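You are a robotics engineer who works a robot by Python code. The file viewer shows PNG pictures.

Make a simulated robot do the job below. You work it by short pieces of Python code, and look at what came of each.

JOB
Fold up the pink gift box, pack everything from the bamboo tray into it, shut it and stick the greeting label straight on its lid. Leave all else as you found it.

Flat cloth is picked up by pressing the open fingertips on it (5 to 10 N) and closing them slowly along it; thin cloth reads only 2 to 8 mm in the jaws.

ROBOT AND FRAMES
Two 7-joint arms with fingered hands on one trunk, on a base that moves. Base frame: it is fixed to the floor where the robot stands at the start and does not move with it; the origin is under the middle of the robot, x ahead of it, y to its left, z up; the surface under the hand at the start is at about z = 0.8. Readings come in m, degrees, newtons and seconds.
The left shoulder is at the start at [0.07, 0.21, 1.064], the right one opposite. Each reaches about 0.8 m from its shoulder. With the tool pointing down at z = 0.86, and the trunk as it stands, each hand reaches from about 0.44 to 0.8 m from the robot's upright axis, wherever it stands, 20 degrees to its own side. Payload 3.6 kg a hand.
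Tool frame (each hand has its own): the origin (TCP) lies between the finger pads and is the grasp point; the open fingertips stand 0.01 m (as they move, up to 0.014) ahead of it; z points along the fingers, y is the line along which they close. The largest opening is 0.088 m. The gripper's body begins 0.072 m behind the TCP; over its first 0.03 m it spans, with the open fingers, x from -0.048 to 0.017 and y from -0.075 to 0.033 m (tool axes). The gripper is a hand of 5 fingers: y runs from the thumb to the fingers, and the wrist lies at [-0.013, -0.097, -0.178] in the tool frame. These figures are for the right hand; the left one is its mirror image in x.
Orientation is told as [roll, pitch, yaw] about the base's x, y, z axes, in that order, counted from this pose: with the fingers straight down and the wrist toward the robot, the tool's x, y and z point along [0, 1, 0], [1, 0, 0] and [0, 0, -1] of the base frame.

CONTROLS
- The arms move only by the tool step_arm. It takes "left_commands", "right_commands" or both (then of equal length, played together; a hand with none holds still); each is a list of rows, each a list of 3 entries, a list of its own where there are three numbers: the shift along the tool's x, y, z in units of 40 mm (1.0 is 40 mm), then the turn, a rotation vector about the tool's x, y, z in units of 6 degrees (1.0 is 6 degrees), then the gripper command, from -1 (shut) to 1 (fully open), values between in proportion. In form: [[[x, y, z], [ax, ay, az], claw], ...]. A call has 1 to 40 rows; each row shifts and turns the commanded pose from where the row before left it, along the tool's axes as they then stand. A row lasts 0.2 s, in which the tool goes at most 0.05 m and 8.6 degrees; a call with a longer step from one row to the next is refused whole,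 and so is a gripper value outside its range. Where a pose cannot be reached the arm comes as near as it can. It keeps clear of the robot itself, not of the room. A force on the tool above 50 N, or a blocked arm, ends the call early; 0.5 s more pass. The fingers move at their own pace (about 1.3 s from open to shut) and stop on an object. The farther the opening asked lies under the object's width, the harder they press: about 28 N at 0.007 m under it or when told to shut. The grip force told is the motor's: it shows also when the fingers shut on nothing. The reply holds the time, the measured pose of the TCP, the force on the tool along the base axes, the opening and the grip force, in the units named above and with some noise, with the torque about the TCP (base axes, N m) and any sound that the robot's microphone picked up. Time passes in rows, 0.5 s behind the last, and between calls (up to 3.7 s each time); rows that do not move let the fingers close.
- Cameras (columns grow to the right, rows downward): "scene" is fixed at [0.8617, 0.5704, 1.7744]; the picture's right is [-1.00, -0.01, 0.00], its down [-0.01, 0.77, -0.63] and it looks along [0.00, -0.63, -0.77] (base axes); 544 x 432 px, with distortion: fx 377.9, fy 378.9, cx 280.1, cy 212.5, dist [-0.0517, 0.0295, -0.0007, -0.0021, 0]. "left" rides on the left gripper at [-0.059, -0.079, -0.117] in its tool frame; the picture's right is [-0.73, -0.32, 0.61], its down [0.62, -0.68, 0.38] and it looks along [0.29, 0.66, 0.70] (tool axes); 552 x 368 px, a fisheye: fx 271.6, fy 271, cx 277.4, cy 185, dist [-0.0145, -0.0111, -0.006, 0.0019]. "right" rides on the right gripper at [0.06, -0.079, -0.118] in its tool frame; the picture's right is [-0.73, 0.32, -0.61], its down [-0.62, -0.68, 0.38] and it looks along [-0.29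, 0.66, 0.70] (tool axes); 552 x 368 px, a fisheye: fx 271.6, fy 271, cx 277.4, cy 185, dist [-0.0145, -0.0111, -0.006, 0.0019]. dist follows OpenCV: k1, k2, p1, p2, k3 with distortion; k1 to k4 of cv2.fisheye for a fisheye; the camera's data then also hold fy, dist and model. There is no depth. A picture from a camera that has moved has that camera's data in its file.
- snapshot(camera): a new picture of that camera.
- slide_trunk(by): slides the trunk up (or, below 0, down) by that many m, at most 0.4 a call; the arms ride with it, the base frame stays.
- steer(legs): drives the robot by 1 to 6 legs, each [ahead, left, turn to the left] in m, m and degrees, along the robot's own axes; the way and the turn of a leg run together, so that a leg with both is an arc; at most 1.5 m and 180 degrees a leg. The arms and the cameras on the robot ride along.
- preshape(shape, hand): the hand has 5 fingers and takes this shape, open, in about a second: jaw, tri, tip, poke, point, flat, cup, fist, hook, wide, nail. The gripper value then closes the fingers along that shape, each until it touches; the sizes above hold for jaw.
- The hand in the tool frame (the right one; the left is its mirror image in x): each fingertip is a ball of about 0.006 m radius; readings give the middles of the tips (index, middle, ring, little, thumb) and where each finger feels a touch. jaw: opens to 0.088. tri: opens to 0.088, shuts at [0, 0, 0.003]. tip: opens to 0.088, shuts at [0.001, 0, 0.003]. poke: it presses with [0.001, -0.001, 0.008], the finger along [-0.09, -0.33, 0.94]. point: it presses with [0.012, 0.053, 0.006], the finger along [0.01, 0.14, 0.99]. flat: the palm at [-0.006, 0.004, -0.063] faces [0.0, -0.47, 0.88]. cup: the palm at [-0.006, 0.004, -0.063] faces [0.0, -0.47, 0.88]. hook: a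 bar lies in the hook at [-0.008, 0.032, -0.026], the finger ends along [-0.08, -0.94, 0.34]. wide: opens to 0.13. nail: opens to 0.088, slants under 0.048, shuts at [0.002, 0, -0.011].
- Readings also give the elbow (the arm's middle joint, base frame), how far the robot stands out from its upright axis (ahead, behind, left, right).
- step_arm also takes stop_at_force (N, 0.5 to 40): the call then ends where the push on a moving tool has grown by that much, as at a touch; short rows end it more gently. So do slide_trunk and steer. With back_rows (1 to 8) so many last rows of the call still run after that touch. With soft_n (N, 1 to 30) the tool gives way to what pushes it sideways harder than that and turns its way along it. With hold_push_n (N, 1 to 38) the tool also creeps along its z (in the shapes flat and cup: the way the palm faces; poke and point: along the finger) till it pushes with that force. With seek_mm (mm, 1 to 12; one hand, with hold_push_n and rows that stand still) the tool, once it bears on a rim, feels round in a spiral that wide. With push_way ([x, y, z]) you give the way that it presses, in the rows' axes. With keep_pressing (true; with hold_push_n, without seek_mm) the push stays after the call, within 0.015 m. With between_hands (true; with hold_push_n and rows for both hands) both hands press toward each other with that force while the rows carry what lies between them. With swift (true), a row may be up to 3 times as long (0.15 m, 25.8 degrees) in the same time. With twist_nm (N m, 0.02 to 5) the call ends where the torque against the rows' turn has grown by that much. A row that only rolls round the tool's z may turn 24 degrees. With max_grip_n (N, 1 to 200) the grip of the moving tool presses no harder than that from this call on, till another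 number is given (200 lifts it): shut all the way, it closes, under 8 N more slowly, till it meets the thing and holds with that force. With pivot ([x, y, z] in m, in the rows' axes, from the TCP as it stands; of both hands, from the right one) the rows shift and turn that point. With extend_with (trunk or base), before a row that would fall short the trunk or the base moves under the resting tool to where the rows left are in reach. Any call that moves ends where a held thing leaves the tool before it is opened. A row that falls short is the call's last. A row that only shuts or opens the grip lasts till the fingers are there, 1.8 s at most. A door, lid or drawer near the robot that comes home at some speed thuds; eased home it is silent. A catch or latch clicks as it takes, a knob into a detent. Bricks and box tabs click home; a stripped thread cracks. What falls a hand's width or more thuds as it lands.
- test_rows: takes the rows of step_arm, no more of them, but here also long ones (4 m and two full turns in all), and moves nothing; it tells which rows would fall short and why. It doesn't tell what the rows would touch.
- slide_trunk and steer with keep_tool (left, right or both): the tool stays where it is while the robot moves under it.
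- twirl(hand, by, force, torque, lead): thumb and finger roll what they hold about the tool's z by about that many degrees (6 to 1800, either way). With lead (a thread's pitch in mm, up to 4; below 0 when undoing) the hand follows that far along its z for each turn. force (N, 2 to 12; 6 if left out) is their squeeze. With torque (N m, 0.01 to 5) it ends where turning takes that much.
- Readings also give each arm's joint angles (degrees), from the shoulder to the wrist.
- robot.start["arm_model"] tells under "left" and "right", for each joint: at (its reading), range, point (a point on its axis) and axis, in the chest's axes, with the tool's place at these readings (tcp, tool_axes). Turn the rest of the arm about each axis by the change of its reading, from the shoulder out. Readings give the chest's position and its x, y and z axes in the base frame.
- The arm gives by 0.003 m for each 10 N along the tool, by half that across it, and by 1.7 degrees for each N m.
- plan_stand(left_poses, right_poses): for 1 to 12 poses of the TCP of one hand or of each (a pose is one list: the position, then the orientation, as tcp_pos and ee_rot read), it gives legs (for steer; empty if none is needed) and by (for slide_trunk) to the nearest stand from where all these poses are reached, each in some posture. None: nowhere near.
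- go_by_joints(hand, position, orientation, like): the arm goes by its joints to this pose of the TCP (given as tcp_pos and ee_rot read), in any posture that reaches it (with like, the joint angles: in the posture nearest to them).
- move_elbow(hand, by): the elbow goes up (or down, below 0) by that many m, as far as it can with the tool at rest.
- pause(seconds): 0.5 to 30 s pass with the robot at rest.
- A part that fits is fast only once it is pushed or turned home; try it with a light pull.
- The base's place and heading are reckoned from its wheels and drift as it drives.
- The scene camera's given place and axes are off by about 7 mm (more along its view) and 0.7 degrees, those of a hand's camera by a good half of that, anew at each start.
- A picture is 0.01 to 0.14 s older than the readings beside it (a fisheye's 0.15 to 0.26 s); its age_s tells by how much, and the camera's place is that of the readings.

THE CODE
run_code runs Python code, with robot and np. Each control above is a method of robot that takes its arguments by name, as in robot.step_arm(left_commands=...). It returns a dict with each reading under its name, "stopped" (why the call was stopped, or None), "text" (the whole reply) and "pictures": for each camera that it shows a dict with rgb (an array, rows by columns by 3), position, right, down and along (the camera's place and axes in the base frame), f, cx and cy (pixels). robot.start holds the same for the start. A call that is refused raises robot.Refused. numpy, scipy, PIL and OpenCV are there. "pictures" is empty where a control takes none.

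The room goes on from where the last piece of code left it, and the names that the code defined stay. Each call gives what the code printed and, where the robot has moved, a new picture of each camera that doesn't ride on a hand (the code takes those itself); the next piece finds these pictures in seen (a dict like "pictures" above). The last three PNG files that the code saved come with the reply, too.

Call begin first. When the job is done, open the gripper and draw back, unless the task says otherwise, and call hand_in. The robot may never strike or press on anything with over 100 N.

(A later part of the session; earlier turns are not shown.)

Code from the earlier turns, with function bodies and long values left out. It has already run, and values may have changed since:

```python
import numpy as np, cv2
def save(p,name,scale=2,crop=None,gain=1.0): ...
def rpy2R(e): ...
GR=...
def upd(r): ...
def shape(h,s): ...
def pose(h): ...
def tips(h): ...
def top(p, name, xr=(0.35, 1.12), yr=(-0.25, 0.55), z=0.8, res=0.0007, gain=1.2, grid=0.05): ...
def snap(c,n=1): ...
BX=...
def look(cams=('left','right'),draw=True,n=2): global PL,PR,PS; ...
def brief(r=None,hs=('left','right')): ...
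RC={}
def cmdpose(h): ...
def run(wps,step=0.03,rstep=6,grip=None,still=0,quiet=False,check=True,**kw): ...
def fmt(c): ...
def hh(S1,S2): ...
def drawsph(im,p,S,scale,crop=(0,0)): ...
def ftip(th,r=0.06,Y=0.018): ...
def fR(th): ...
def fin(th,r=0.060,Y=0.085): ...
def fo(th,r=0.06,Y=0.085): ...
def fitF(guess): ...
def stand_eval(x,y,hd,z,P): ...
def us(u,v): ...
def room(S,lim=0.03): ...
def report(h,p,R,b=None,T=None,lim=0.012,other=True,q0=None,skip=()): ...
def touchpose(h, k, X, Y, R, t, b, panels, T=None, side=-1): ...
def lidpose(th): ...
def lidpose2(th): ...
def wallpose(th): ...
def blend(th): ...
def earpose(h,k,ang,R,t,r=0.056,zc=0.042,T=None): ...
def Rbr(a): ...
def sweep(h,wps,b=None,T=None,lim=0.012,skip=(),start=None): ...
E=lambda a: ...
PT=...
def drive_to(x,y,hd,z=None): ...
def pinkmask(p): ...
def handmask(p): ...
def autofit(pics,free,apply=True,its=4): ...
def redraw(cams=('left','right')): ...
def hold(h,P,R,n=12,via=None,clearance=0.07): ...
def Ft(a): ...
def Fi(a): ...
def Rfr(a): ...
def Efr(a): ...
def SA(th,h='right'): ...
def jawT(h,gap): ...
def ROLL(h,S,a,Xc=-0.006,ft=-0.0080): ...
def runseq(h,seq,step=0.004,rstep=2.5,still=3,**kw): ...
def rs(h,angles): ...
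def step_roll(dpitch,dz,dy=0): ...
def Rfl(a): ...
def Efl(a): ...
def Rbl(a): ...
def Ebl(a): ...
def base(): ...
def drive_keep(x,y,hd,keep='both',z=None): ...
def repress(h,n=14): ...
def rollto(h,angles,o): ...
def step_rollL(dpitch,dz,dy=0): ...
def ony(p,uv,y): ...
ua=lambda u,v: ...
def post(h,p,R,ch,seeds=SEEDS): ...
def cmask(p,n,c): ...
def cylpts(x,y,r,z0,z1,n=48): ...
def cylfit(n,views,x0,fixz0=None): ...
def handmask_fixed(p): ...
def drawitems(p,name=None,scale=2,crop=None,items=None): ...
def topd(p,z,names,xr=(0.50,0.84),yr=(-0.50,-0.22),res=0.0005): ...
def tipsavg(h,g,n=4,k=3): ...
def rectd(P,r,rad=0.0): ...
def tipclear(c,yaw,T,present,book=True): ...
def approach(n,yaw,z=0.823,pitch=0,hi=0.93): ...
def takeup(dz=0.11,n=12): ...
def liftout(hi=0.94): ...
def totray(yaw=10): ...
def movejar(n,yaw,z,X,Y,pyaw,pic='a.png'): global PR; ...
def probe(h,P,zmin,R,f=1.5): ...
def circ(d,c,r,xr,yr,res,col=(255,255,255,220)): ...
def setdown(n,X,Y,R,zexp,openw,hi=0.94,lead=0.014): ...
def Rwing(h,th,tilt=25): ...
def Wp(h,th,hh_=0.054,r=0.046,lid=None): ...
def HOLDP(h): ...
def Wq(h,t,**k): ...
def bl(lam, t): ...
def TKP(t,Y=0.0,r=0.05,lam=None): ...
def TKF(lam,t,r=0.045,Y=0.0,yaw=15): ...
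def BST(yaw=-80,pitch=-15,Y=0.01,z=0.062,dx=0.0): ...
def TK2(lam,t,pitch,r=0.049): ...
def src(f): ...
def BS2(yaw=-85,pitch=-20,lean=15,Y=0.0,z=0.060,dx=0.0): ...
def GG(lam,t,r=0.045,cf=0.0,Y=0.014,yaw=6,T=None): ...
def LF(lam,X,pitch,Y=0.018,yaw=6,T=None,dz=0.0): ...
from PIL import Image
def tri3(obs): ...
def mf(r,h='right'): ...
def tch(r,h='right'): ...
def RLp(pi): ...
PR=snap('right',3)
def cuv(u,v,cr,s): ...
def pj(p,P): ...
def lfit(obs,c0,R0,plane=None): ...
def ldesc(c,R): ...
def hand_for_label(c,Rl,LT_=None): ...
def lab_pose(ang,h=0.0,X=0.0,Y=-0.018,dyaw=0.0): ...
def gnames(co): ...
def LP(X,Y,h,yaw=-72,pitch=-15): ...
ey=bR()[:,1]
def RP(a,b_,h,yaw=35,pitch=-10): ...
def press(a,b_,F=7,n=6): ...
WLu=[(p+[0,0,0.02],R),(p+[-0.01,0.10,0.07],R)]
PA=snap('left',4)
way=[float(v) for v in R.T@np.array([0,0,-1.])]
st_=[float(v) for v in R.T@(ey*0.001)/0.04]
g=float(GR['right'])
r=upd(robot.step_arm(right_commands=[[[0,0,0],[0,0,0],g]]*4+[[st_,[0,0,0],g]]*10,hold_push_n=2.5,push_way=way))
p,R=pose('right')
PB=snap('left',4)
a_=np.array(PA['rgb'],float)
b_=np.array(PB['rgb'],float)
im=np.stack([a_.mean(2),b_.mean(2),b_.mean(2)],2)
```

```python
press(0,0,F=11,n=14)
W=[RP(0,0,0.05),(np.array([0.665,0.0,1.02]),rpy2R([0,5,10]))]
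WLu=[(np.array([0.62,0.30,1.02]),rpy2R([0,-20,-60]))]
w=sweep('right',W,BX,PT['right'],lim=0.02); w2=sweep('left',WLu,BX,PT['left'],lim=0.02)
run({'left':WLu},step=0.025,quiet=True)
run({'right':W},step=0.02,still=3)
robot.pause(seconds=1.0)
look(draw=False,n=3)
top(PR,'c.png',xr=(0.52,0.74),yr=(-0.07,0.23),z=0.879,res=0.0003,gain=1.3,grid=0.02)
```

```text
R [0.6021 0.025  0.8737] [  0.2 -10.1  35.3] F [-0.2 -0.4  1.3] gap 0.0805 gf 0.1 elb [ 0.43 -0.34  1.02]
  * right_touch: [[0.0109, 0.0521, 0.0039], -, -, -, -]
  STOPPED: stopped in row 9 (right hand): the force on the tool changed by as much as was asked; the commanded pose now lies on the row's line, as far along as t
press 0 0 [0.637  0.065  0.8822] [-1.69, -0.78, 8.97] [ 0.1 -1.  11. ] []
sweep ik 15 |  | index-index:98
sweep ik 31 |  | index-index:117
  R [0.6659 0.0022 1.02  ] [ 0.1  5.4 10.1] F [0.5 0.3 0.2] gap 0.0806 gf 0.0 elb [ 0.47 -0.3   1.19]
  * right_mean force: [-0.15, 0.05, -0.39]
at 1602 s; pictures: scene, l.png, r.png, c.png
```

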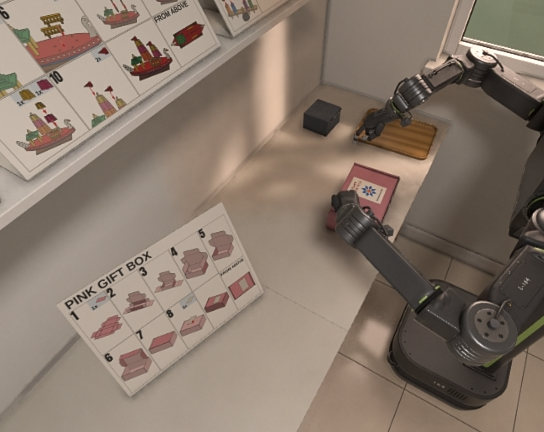

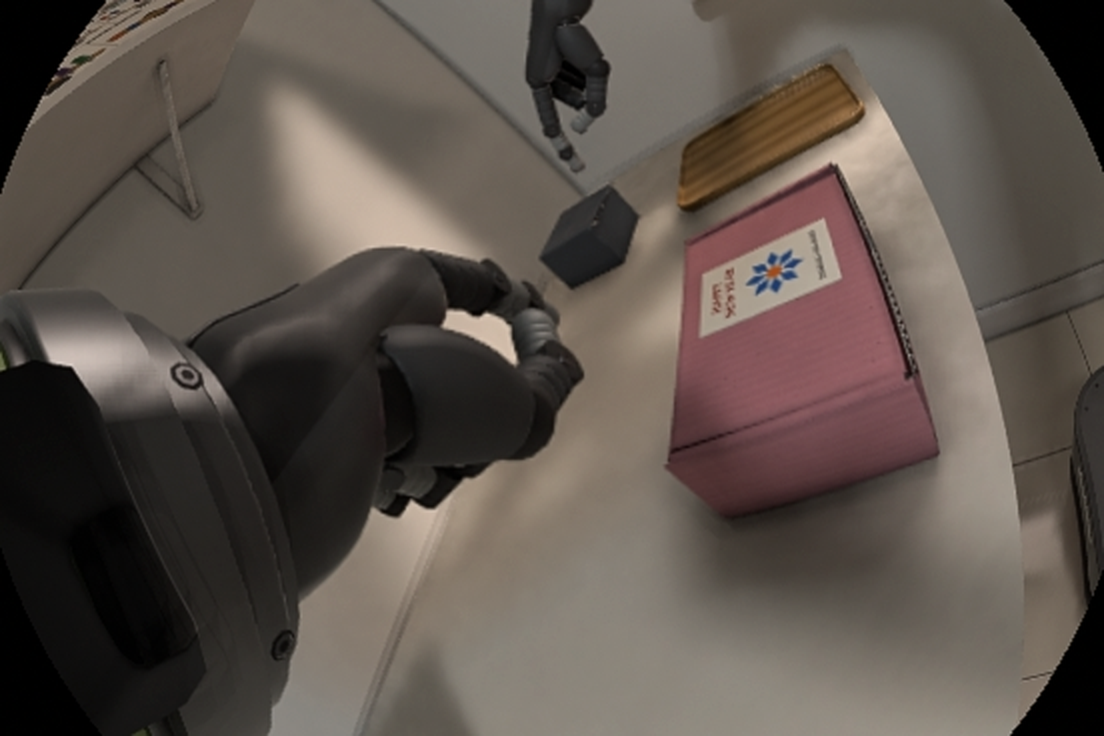

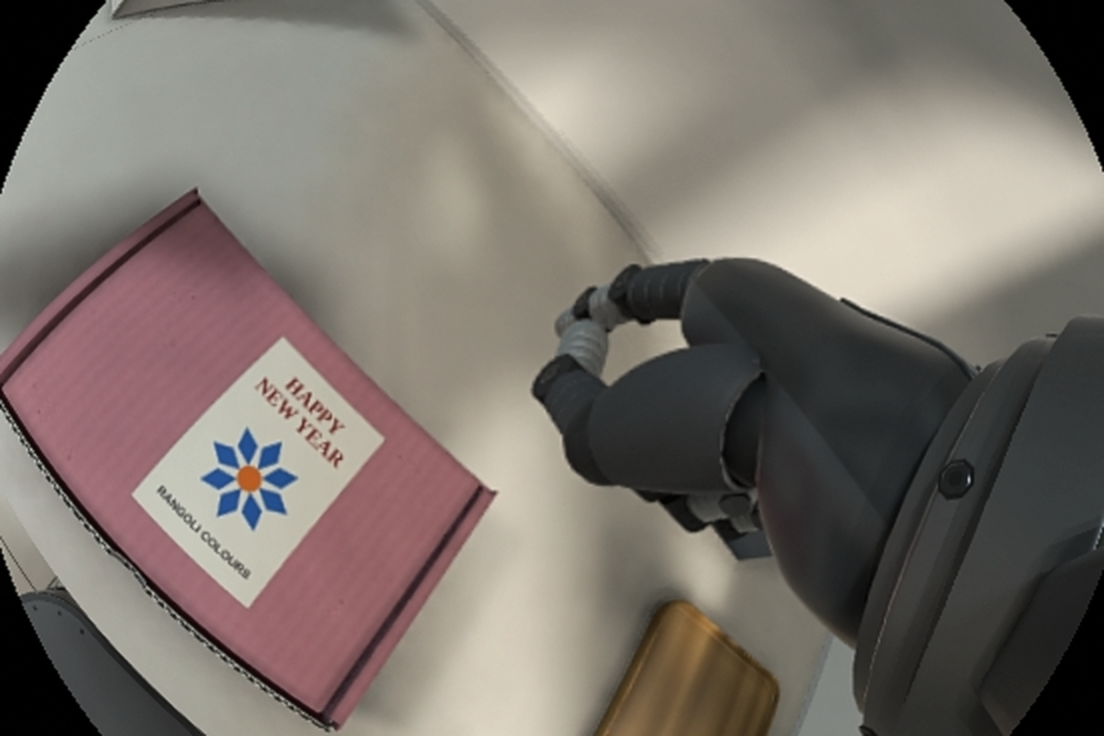

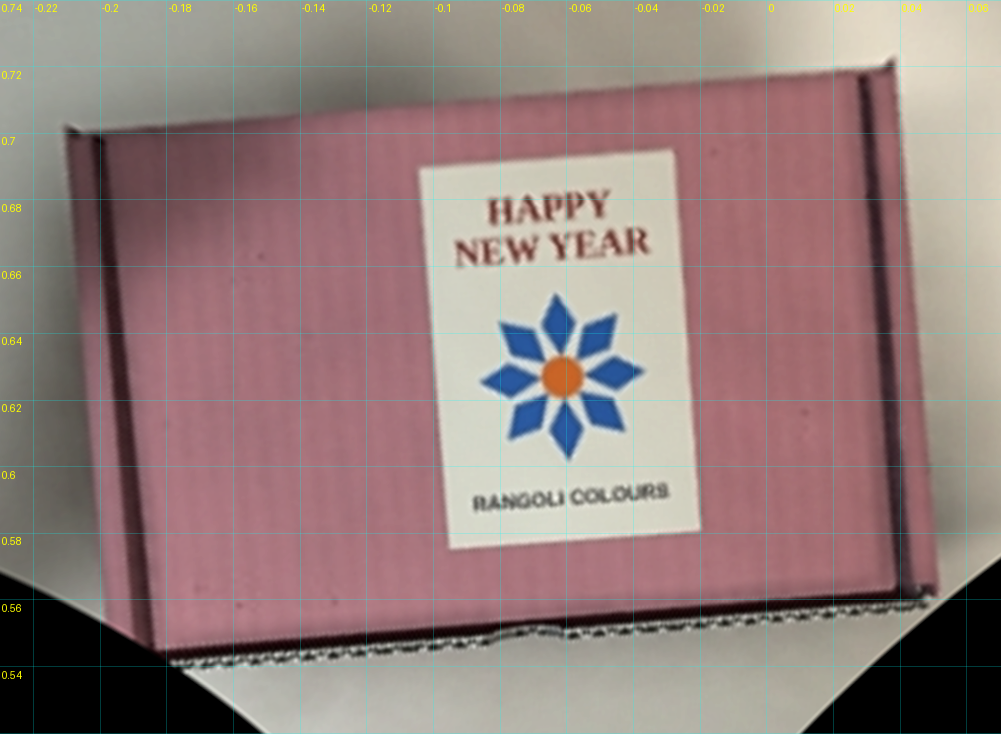

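```python
run({'right':[(np.array([0.64,-0.08,1.04]),rpy2R([0,-20,10]))],'left':[(np.array([0.58,0.36,1.05]),rpy2R([0,-22,-45]))]},step=0.025,quiet=True)
shape('right','jaw'); shape('left','jaw')
print(GR)
r=upd(robot.steer(legs=[[-0.22,0.10,0]])); RC.clear(); brief(r)
r=upd(robot.pause(seconds=10)); brief(r)
PS=snap('scene',3); PL=snap('left',2); PR=snap('right',2)
s0=np.array(robot.start['pictures']['scene']['rgb']); s1=np.array(PS['rgb']).astype('uint8')
Image.fromarray(np.concatenate([s0,s1],1)).resize((1632,648),Image.BICUBIC).save('a.png')
im=np.stack([s0.mean(2),s1.mean(2),s1.mean(2)],2).astype('uint8'); Image.fromarray(im).resize((1088,864),Image.BICUBIC).save('b.png')
save(PR,'c.png',gain=1.2)
```

```text
{'left': 1.0, 'right': 1.0}
  L [0.3602 0.4617 1.0499] [ -0.  -21.8 -45.3] F [-0.6  0.1  0.1] gap 0.0819 gf 0.1 elb [-0.03  0.64  1.14]
  R [0.4215 0.0206 1.0403] [  0.  -20.    9.7] F [-0.   0.4  0.2] gap 0.087 gf 0.0 elb [ 0.18 -0.29  1.21]
  L [0.3585 0.4618 1.0505] [  0.  -21.9 -45.3] F [-0.9  0.3  0.8] gap 0.0819 gf 0.0 elb [-0.03  0.64  1.14]
  R [0.4199 0.0209 1.0392] [  0.  -20.    9.7] F [0.5 0.2 0.5] gap 0.087 gf 0.0 elb [ 0.18 -0.29  1.21]
  * left_mean force: [0.06, -0.03, 0.06]
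  * right_mean force: [0.03, 0.01, -0.01]
at 1619 s; pictures: scene, a.png, b.png, c.png
```

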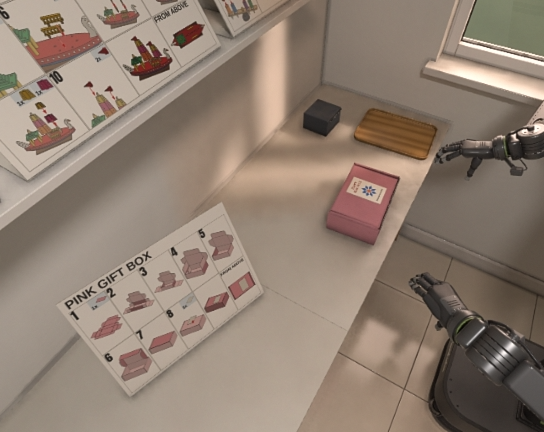

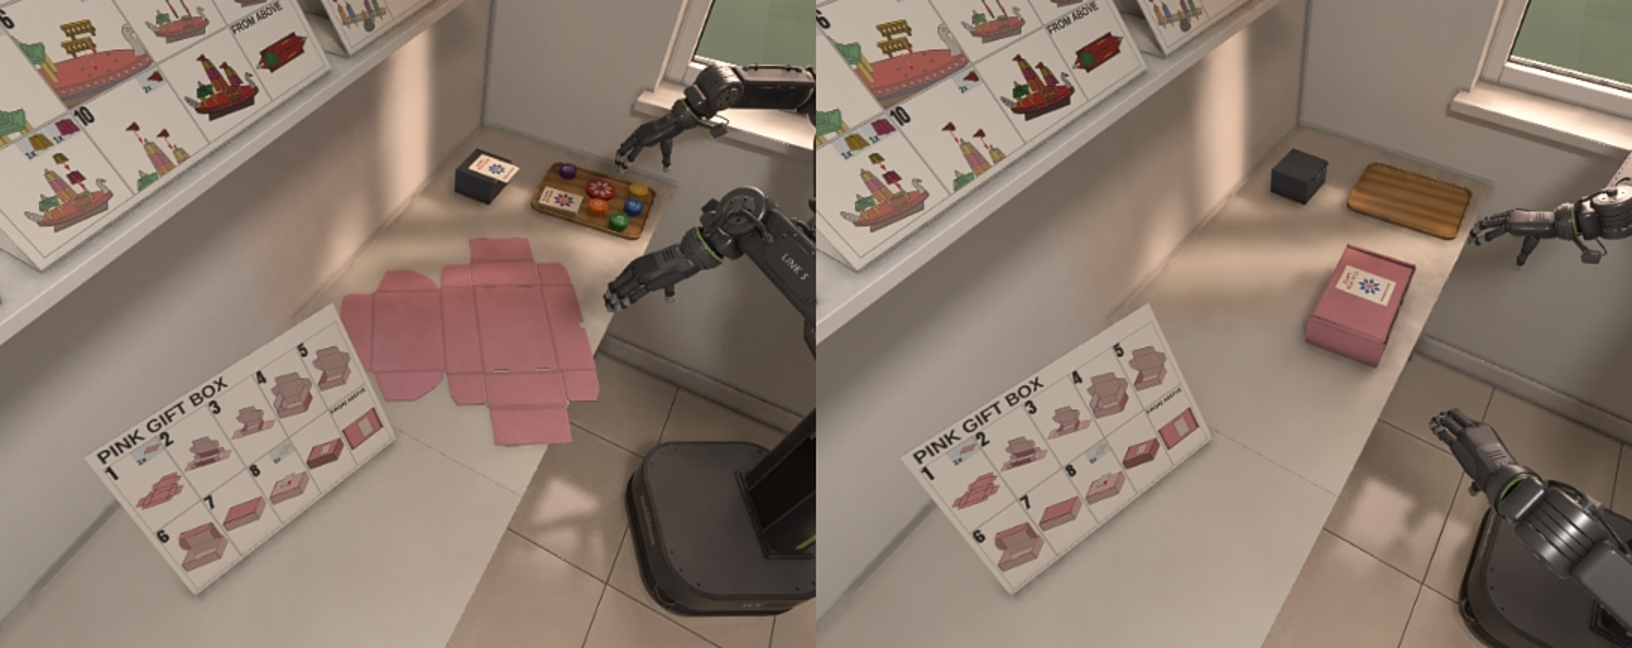

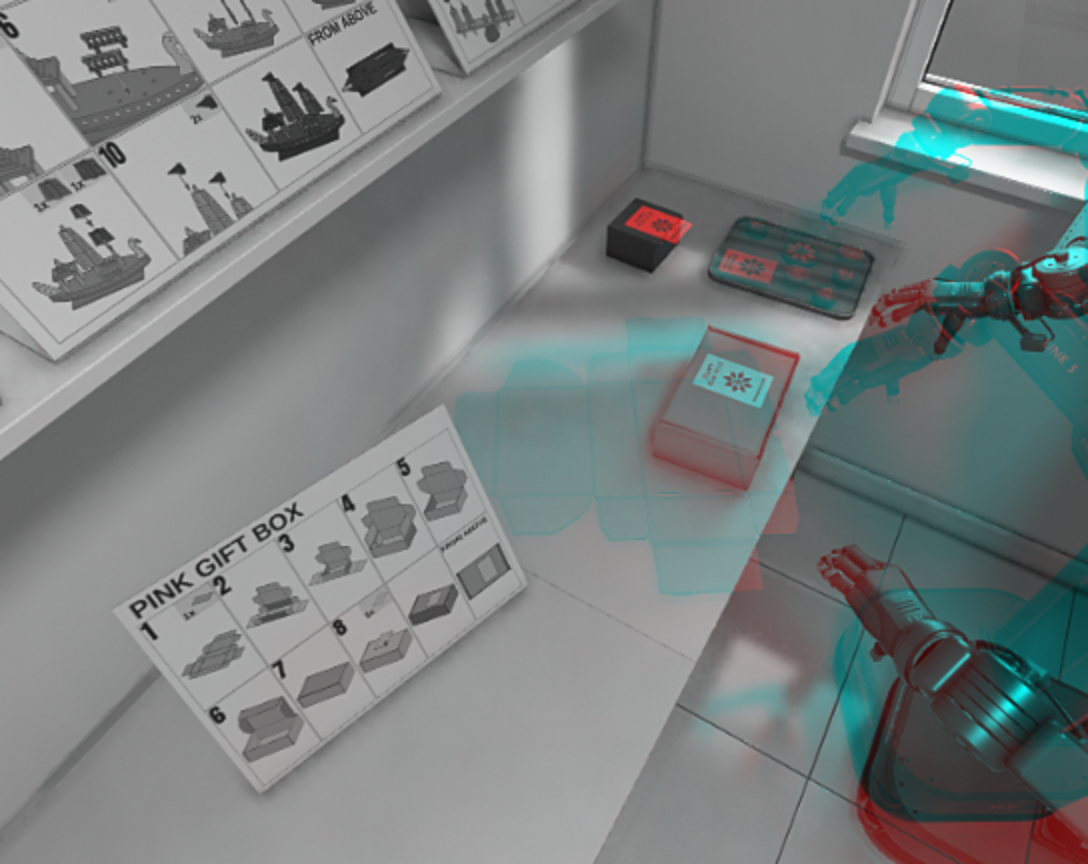

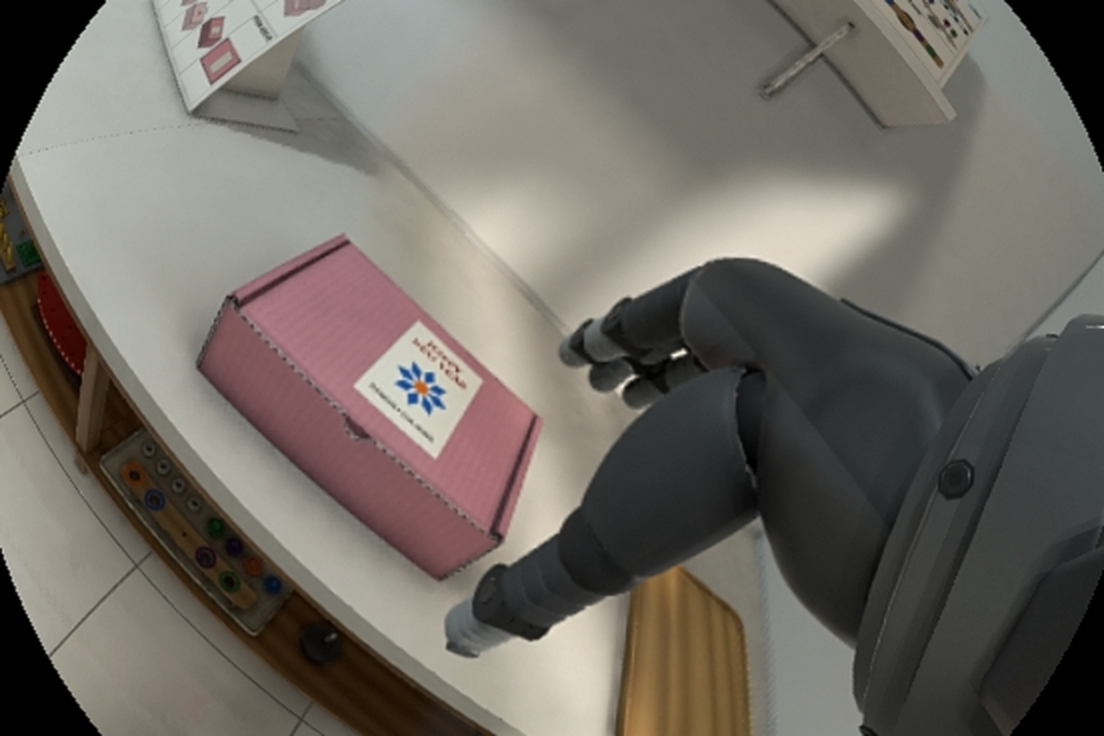

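Request:
hand_in()

```text
Handed in.
```

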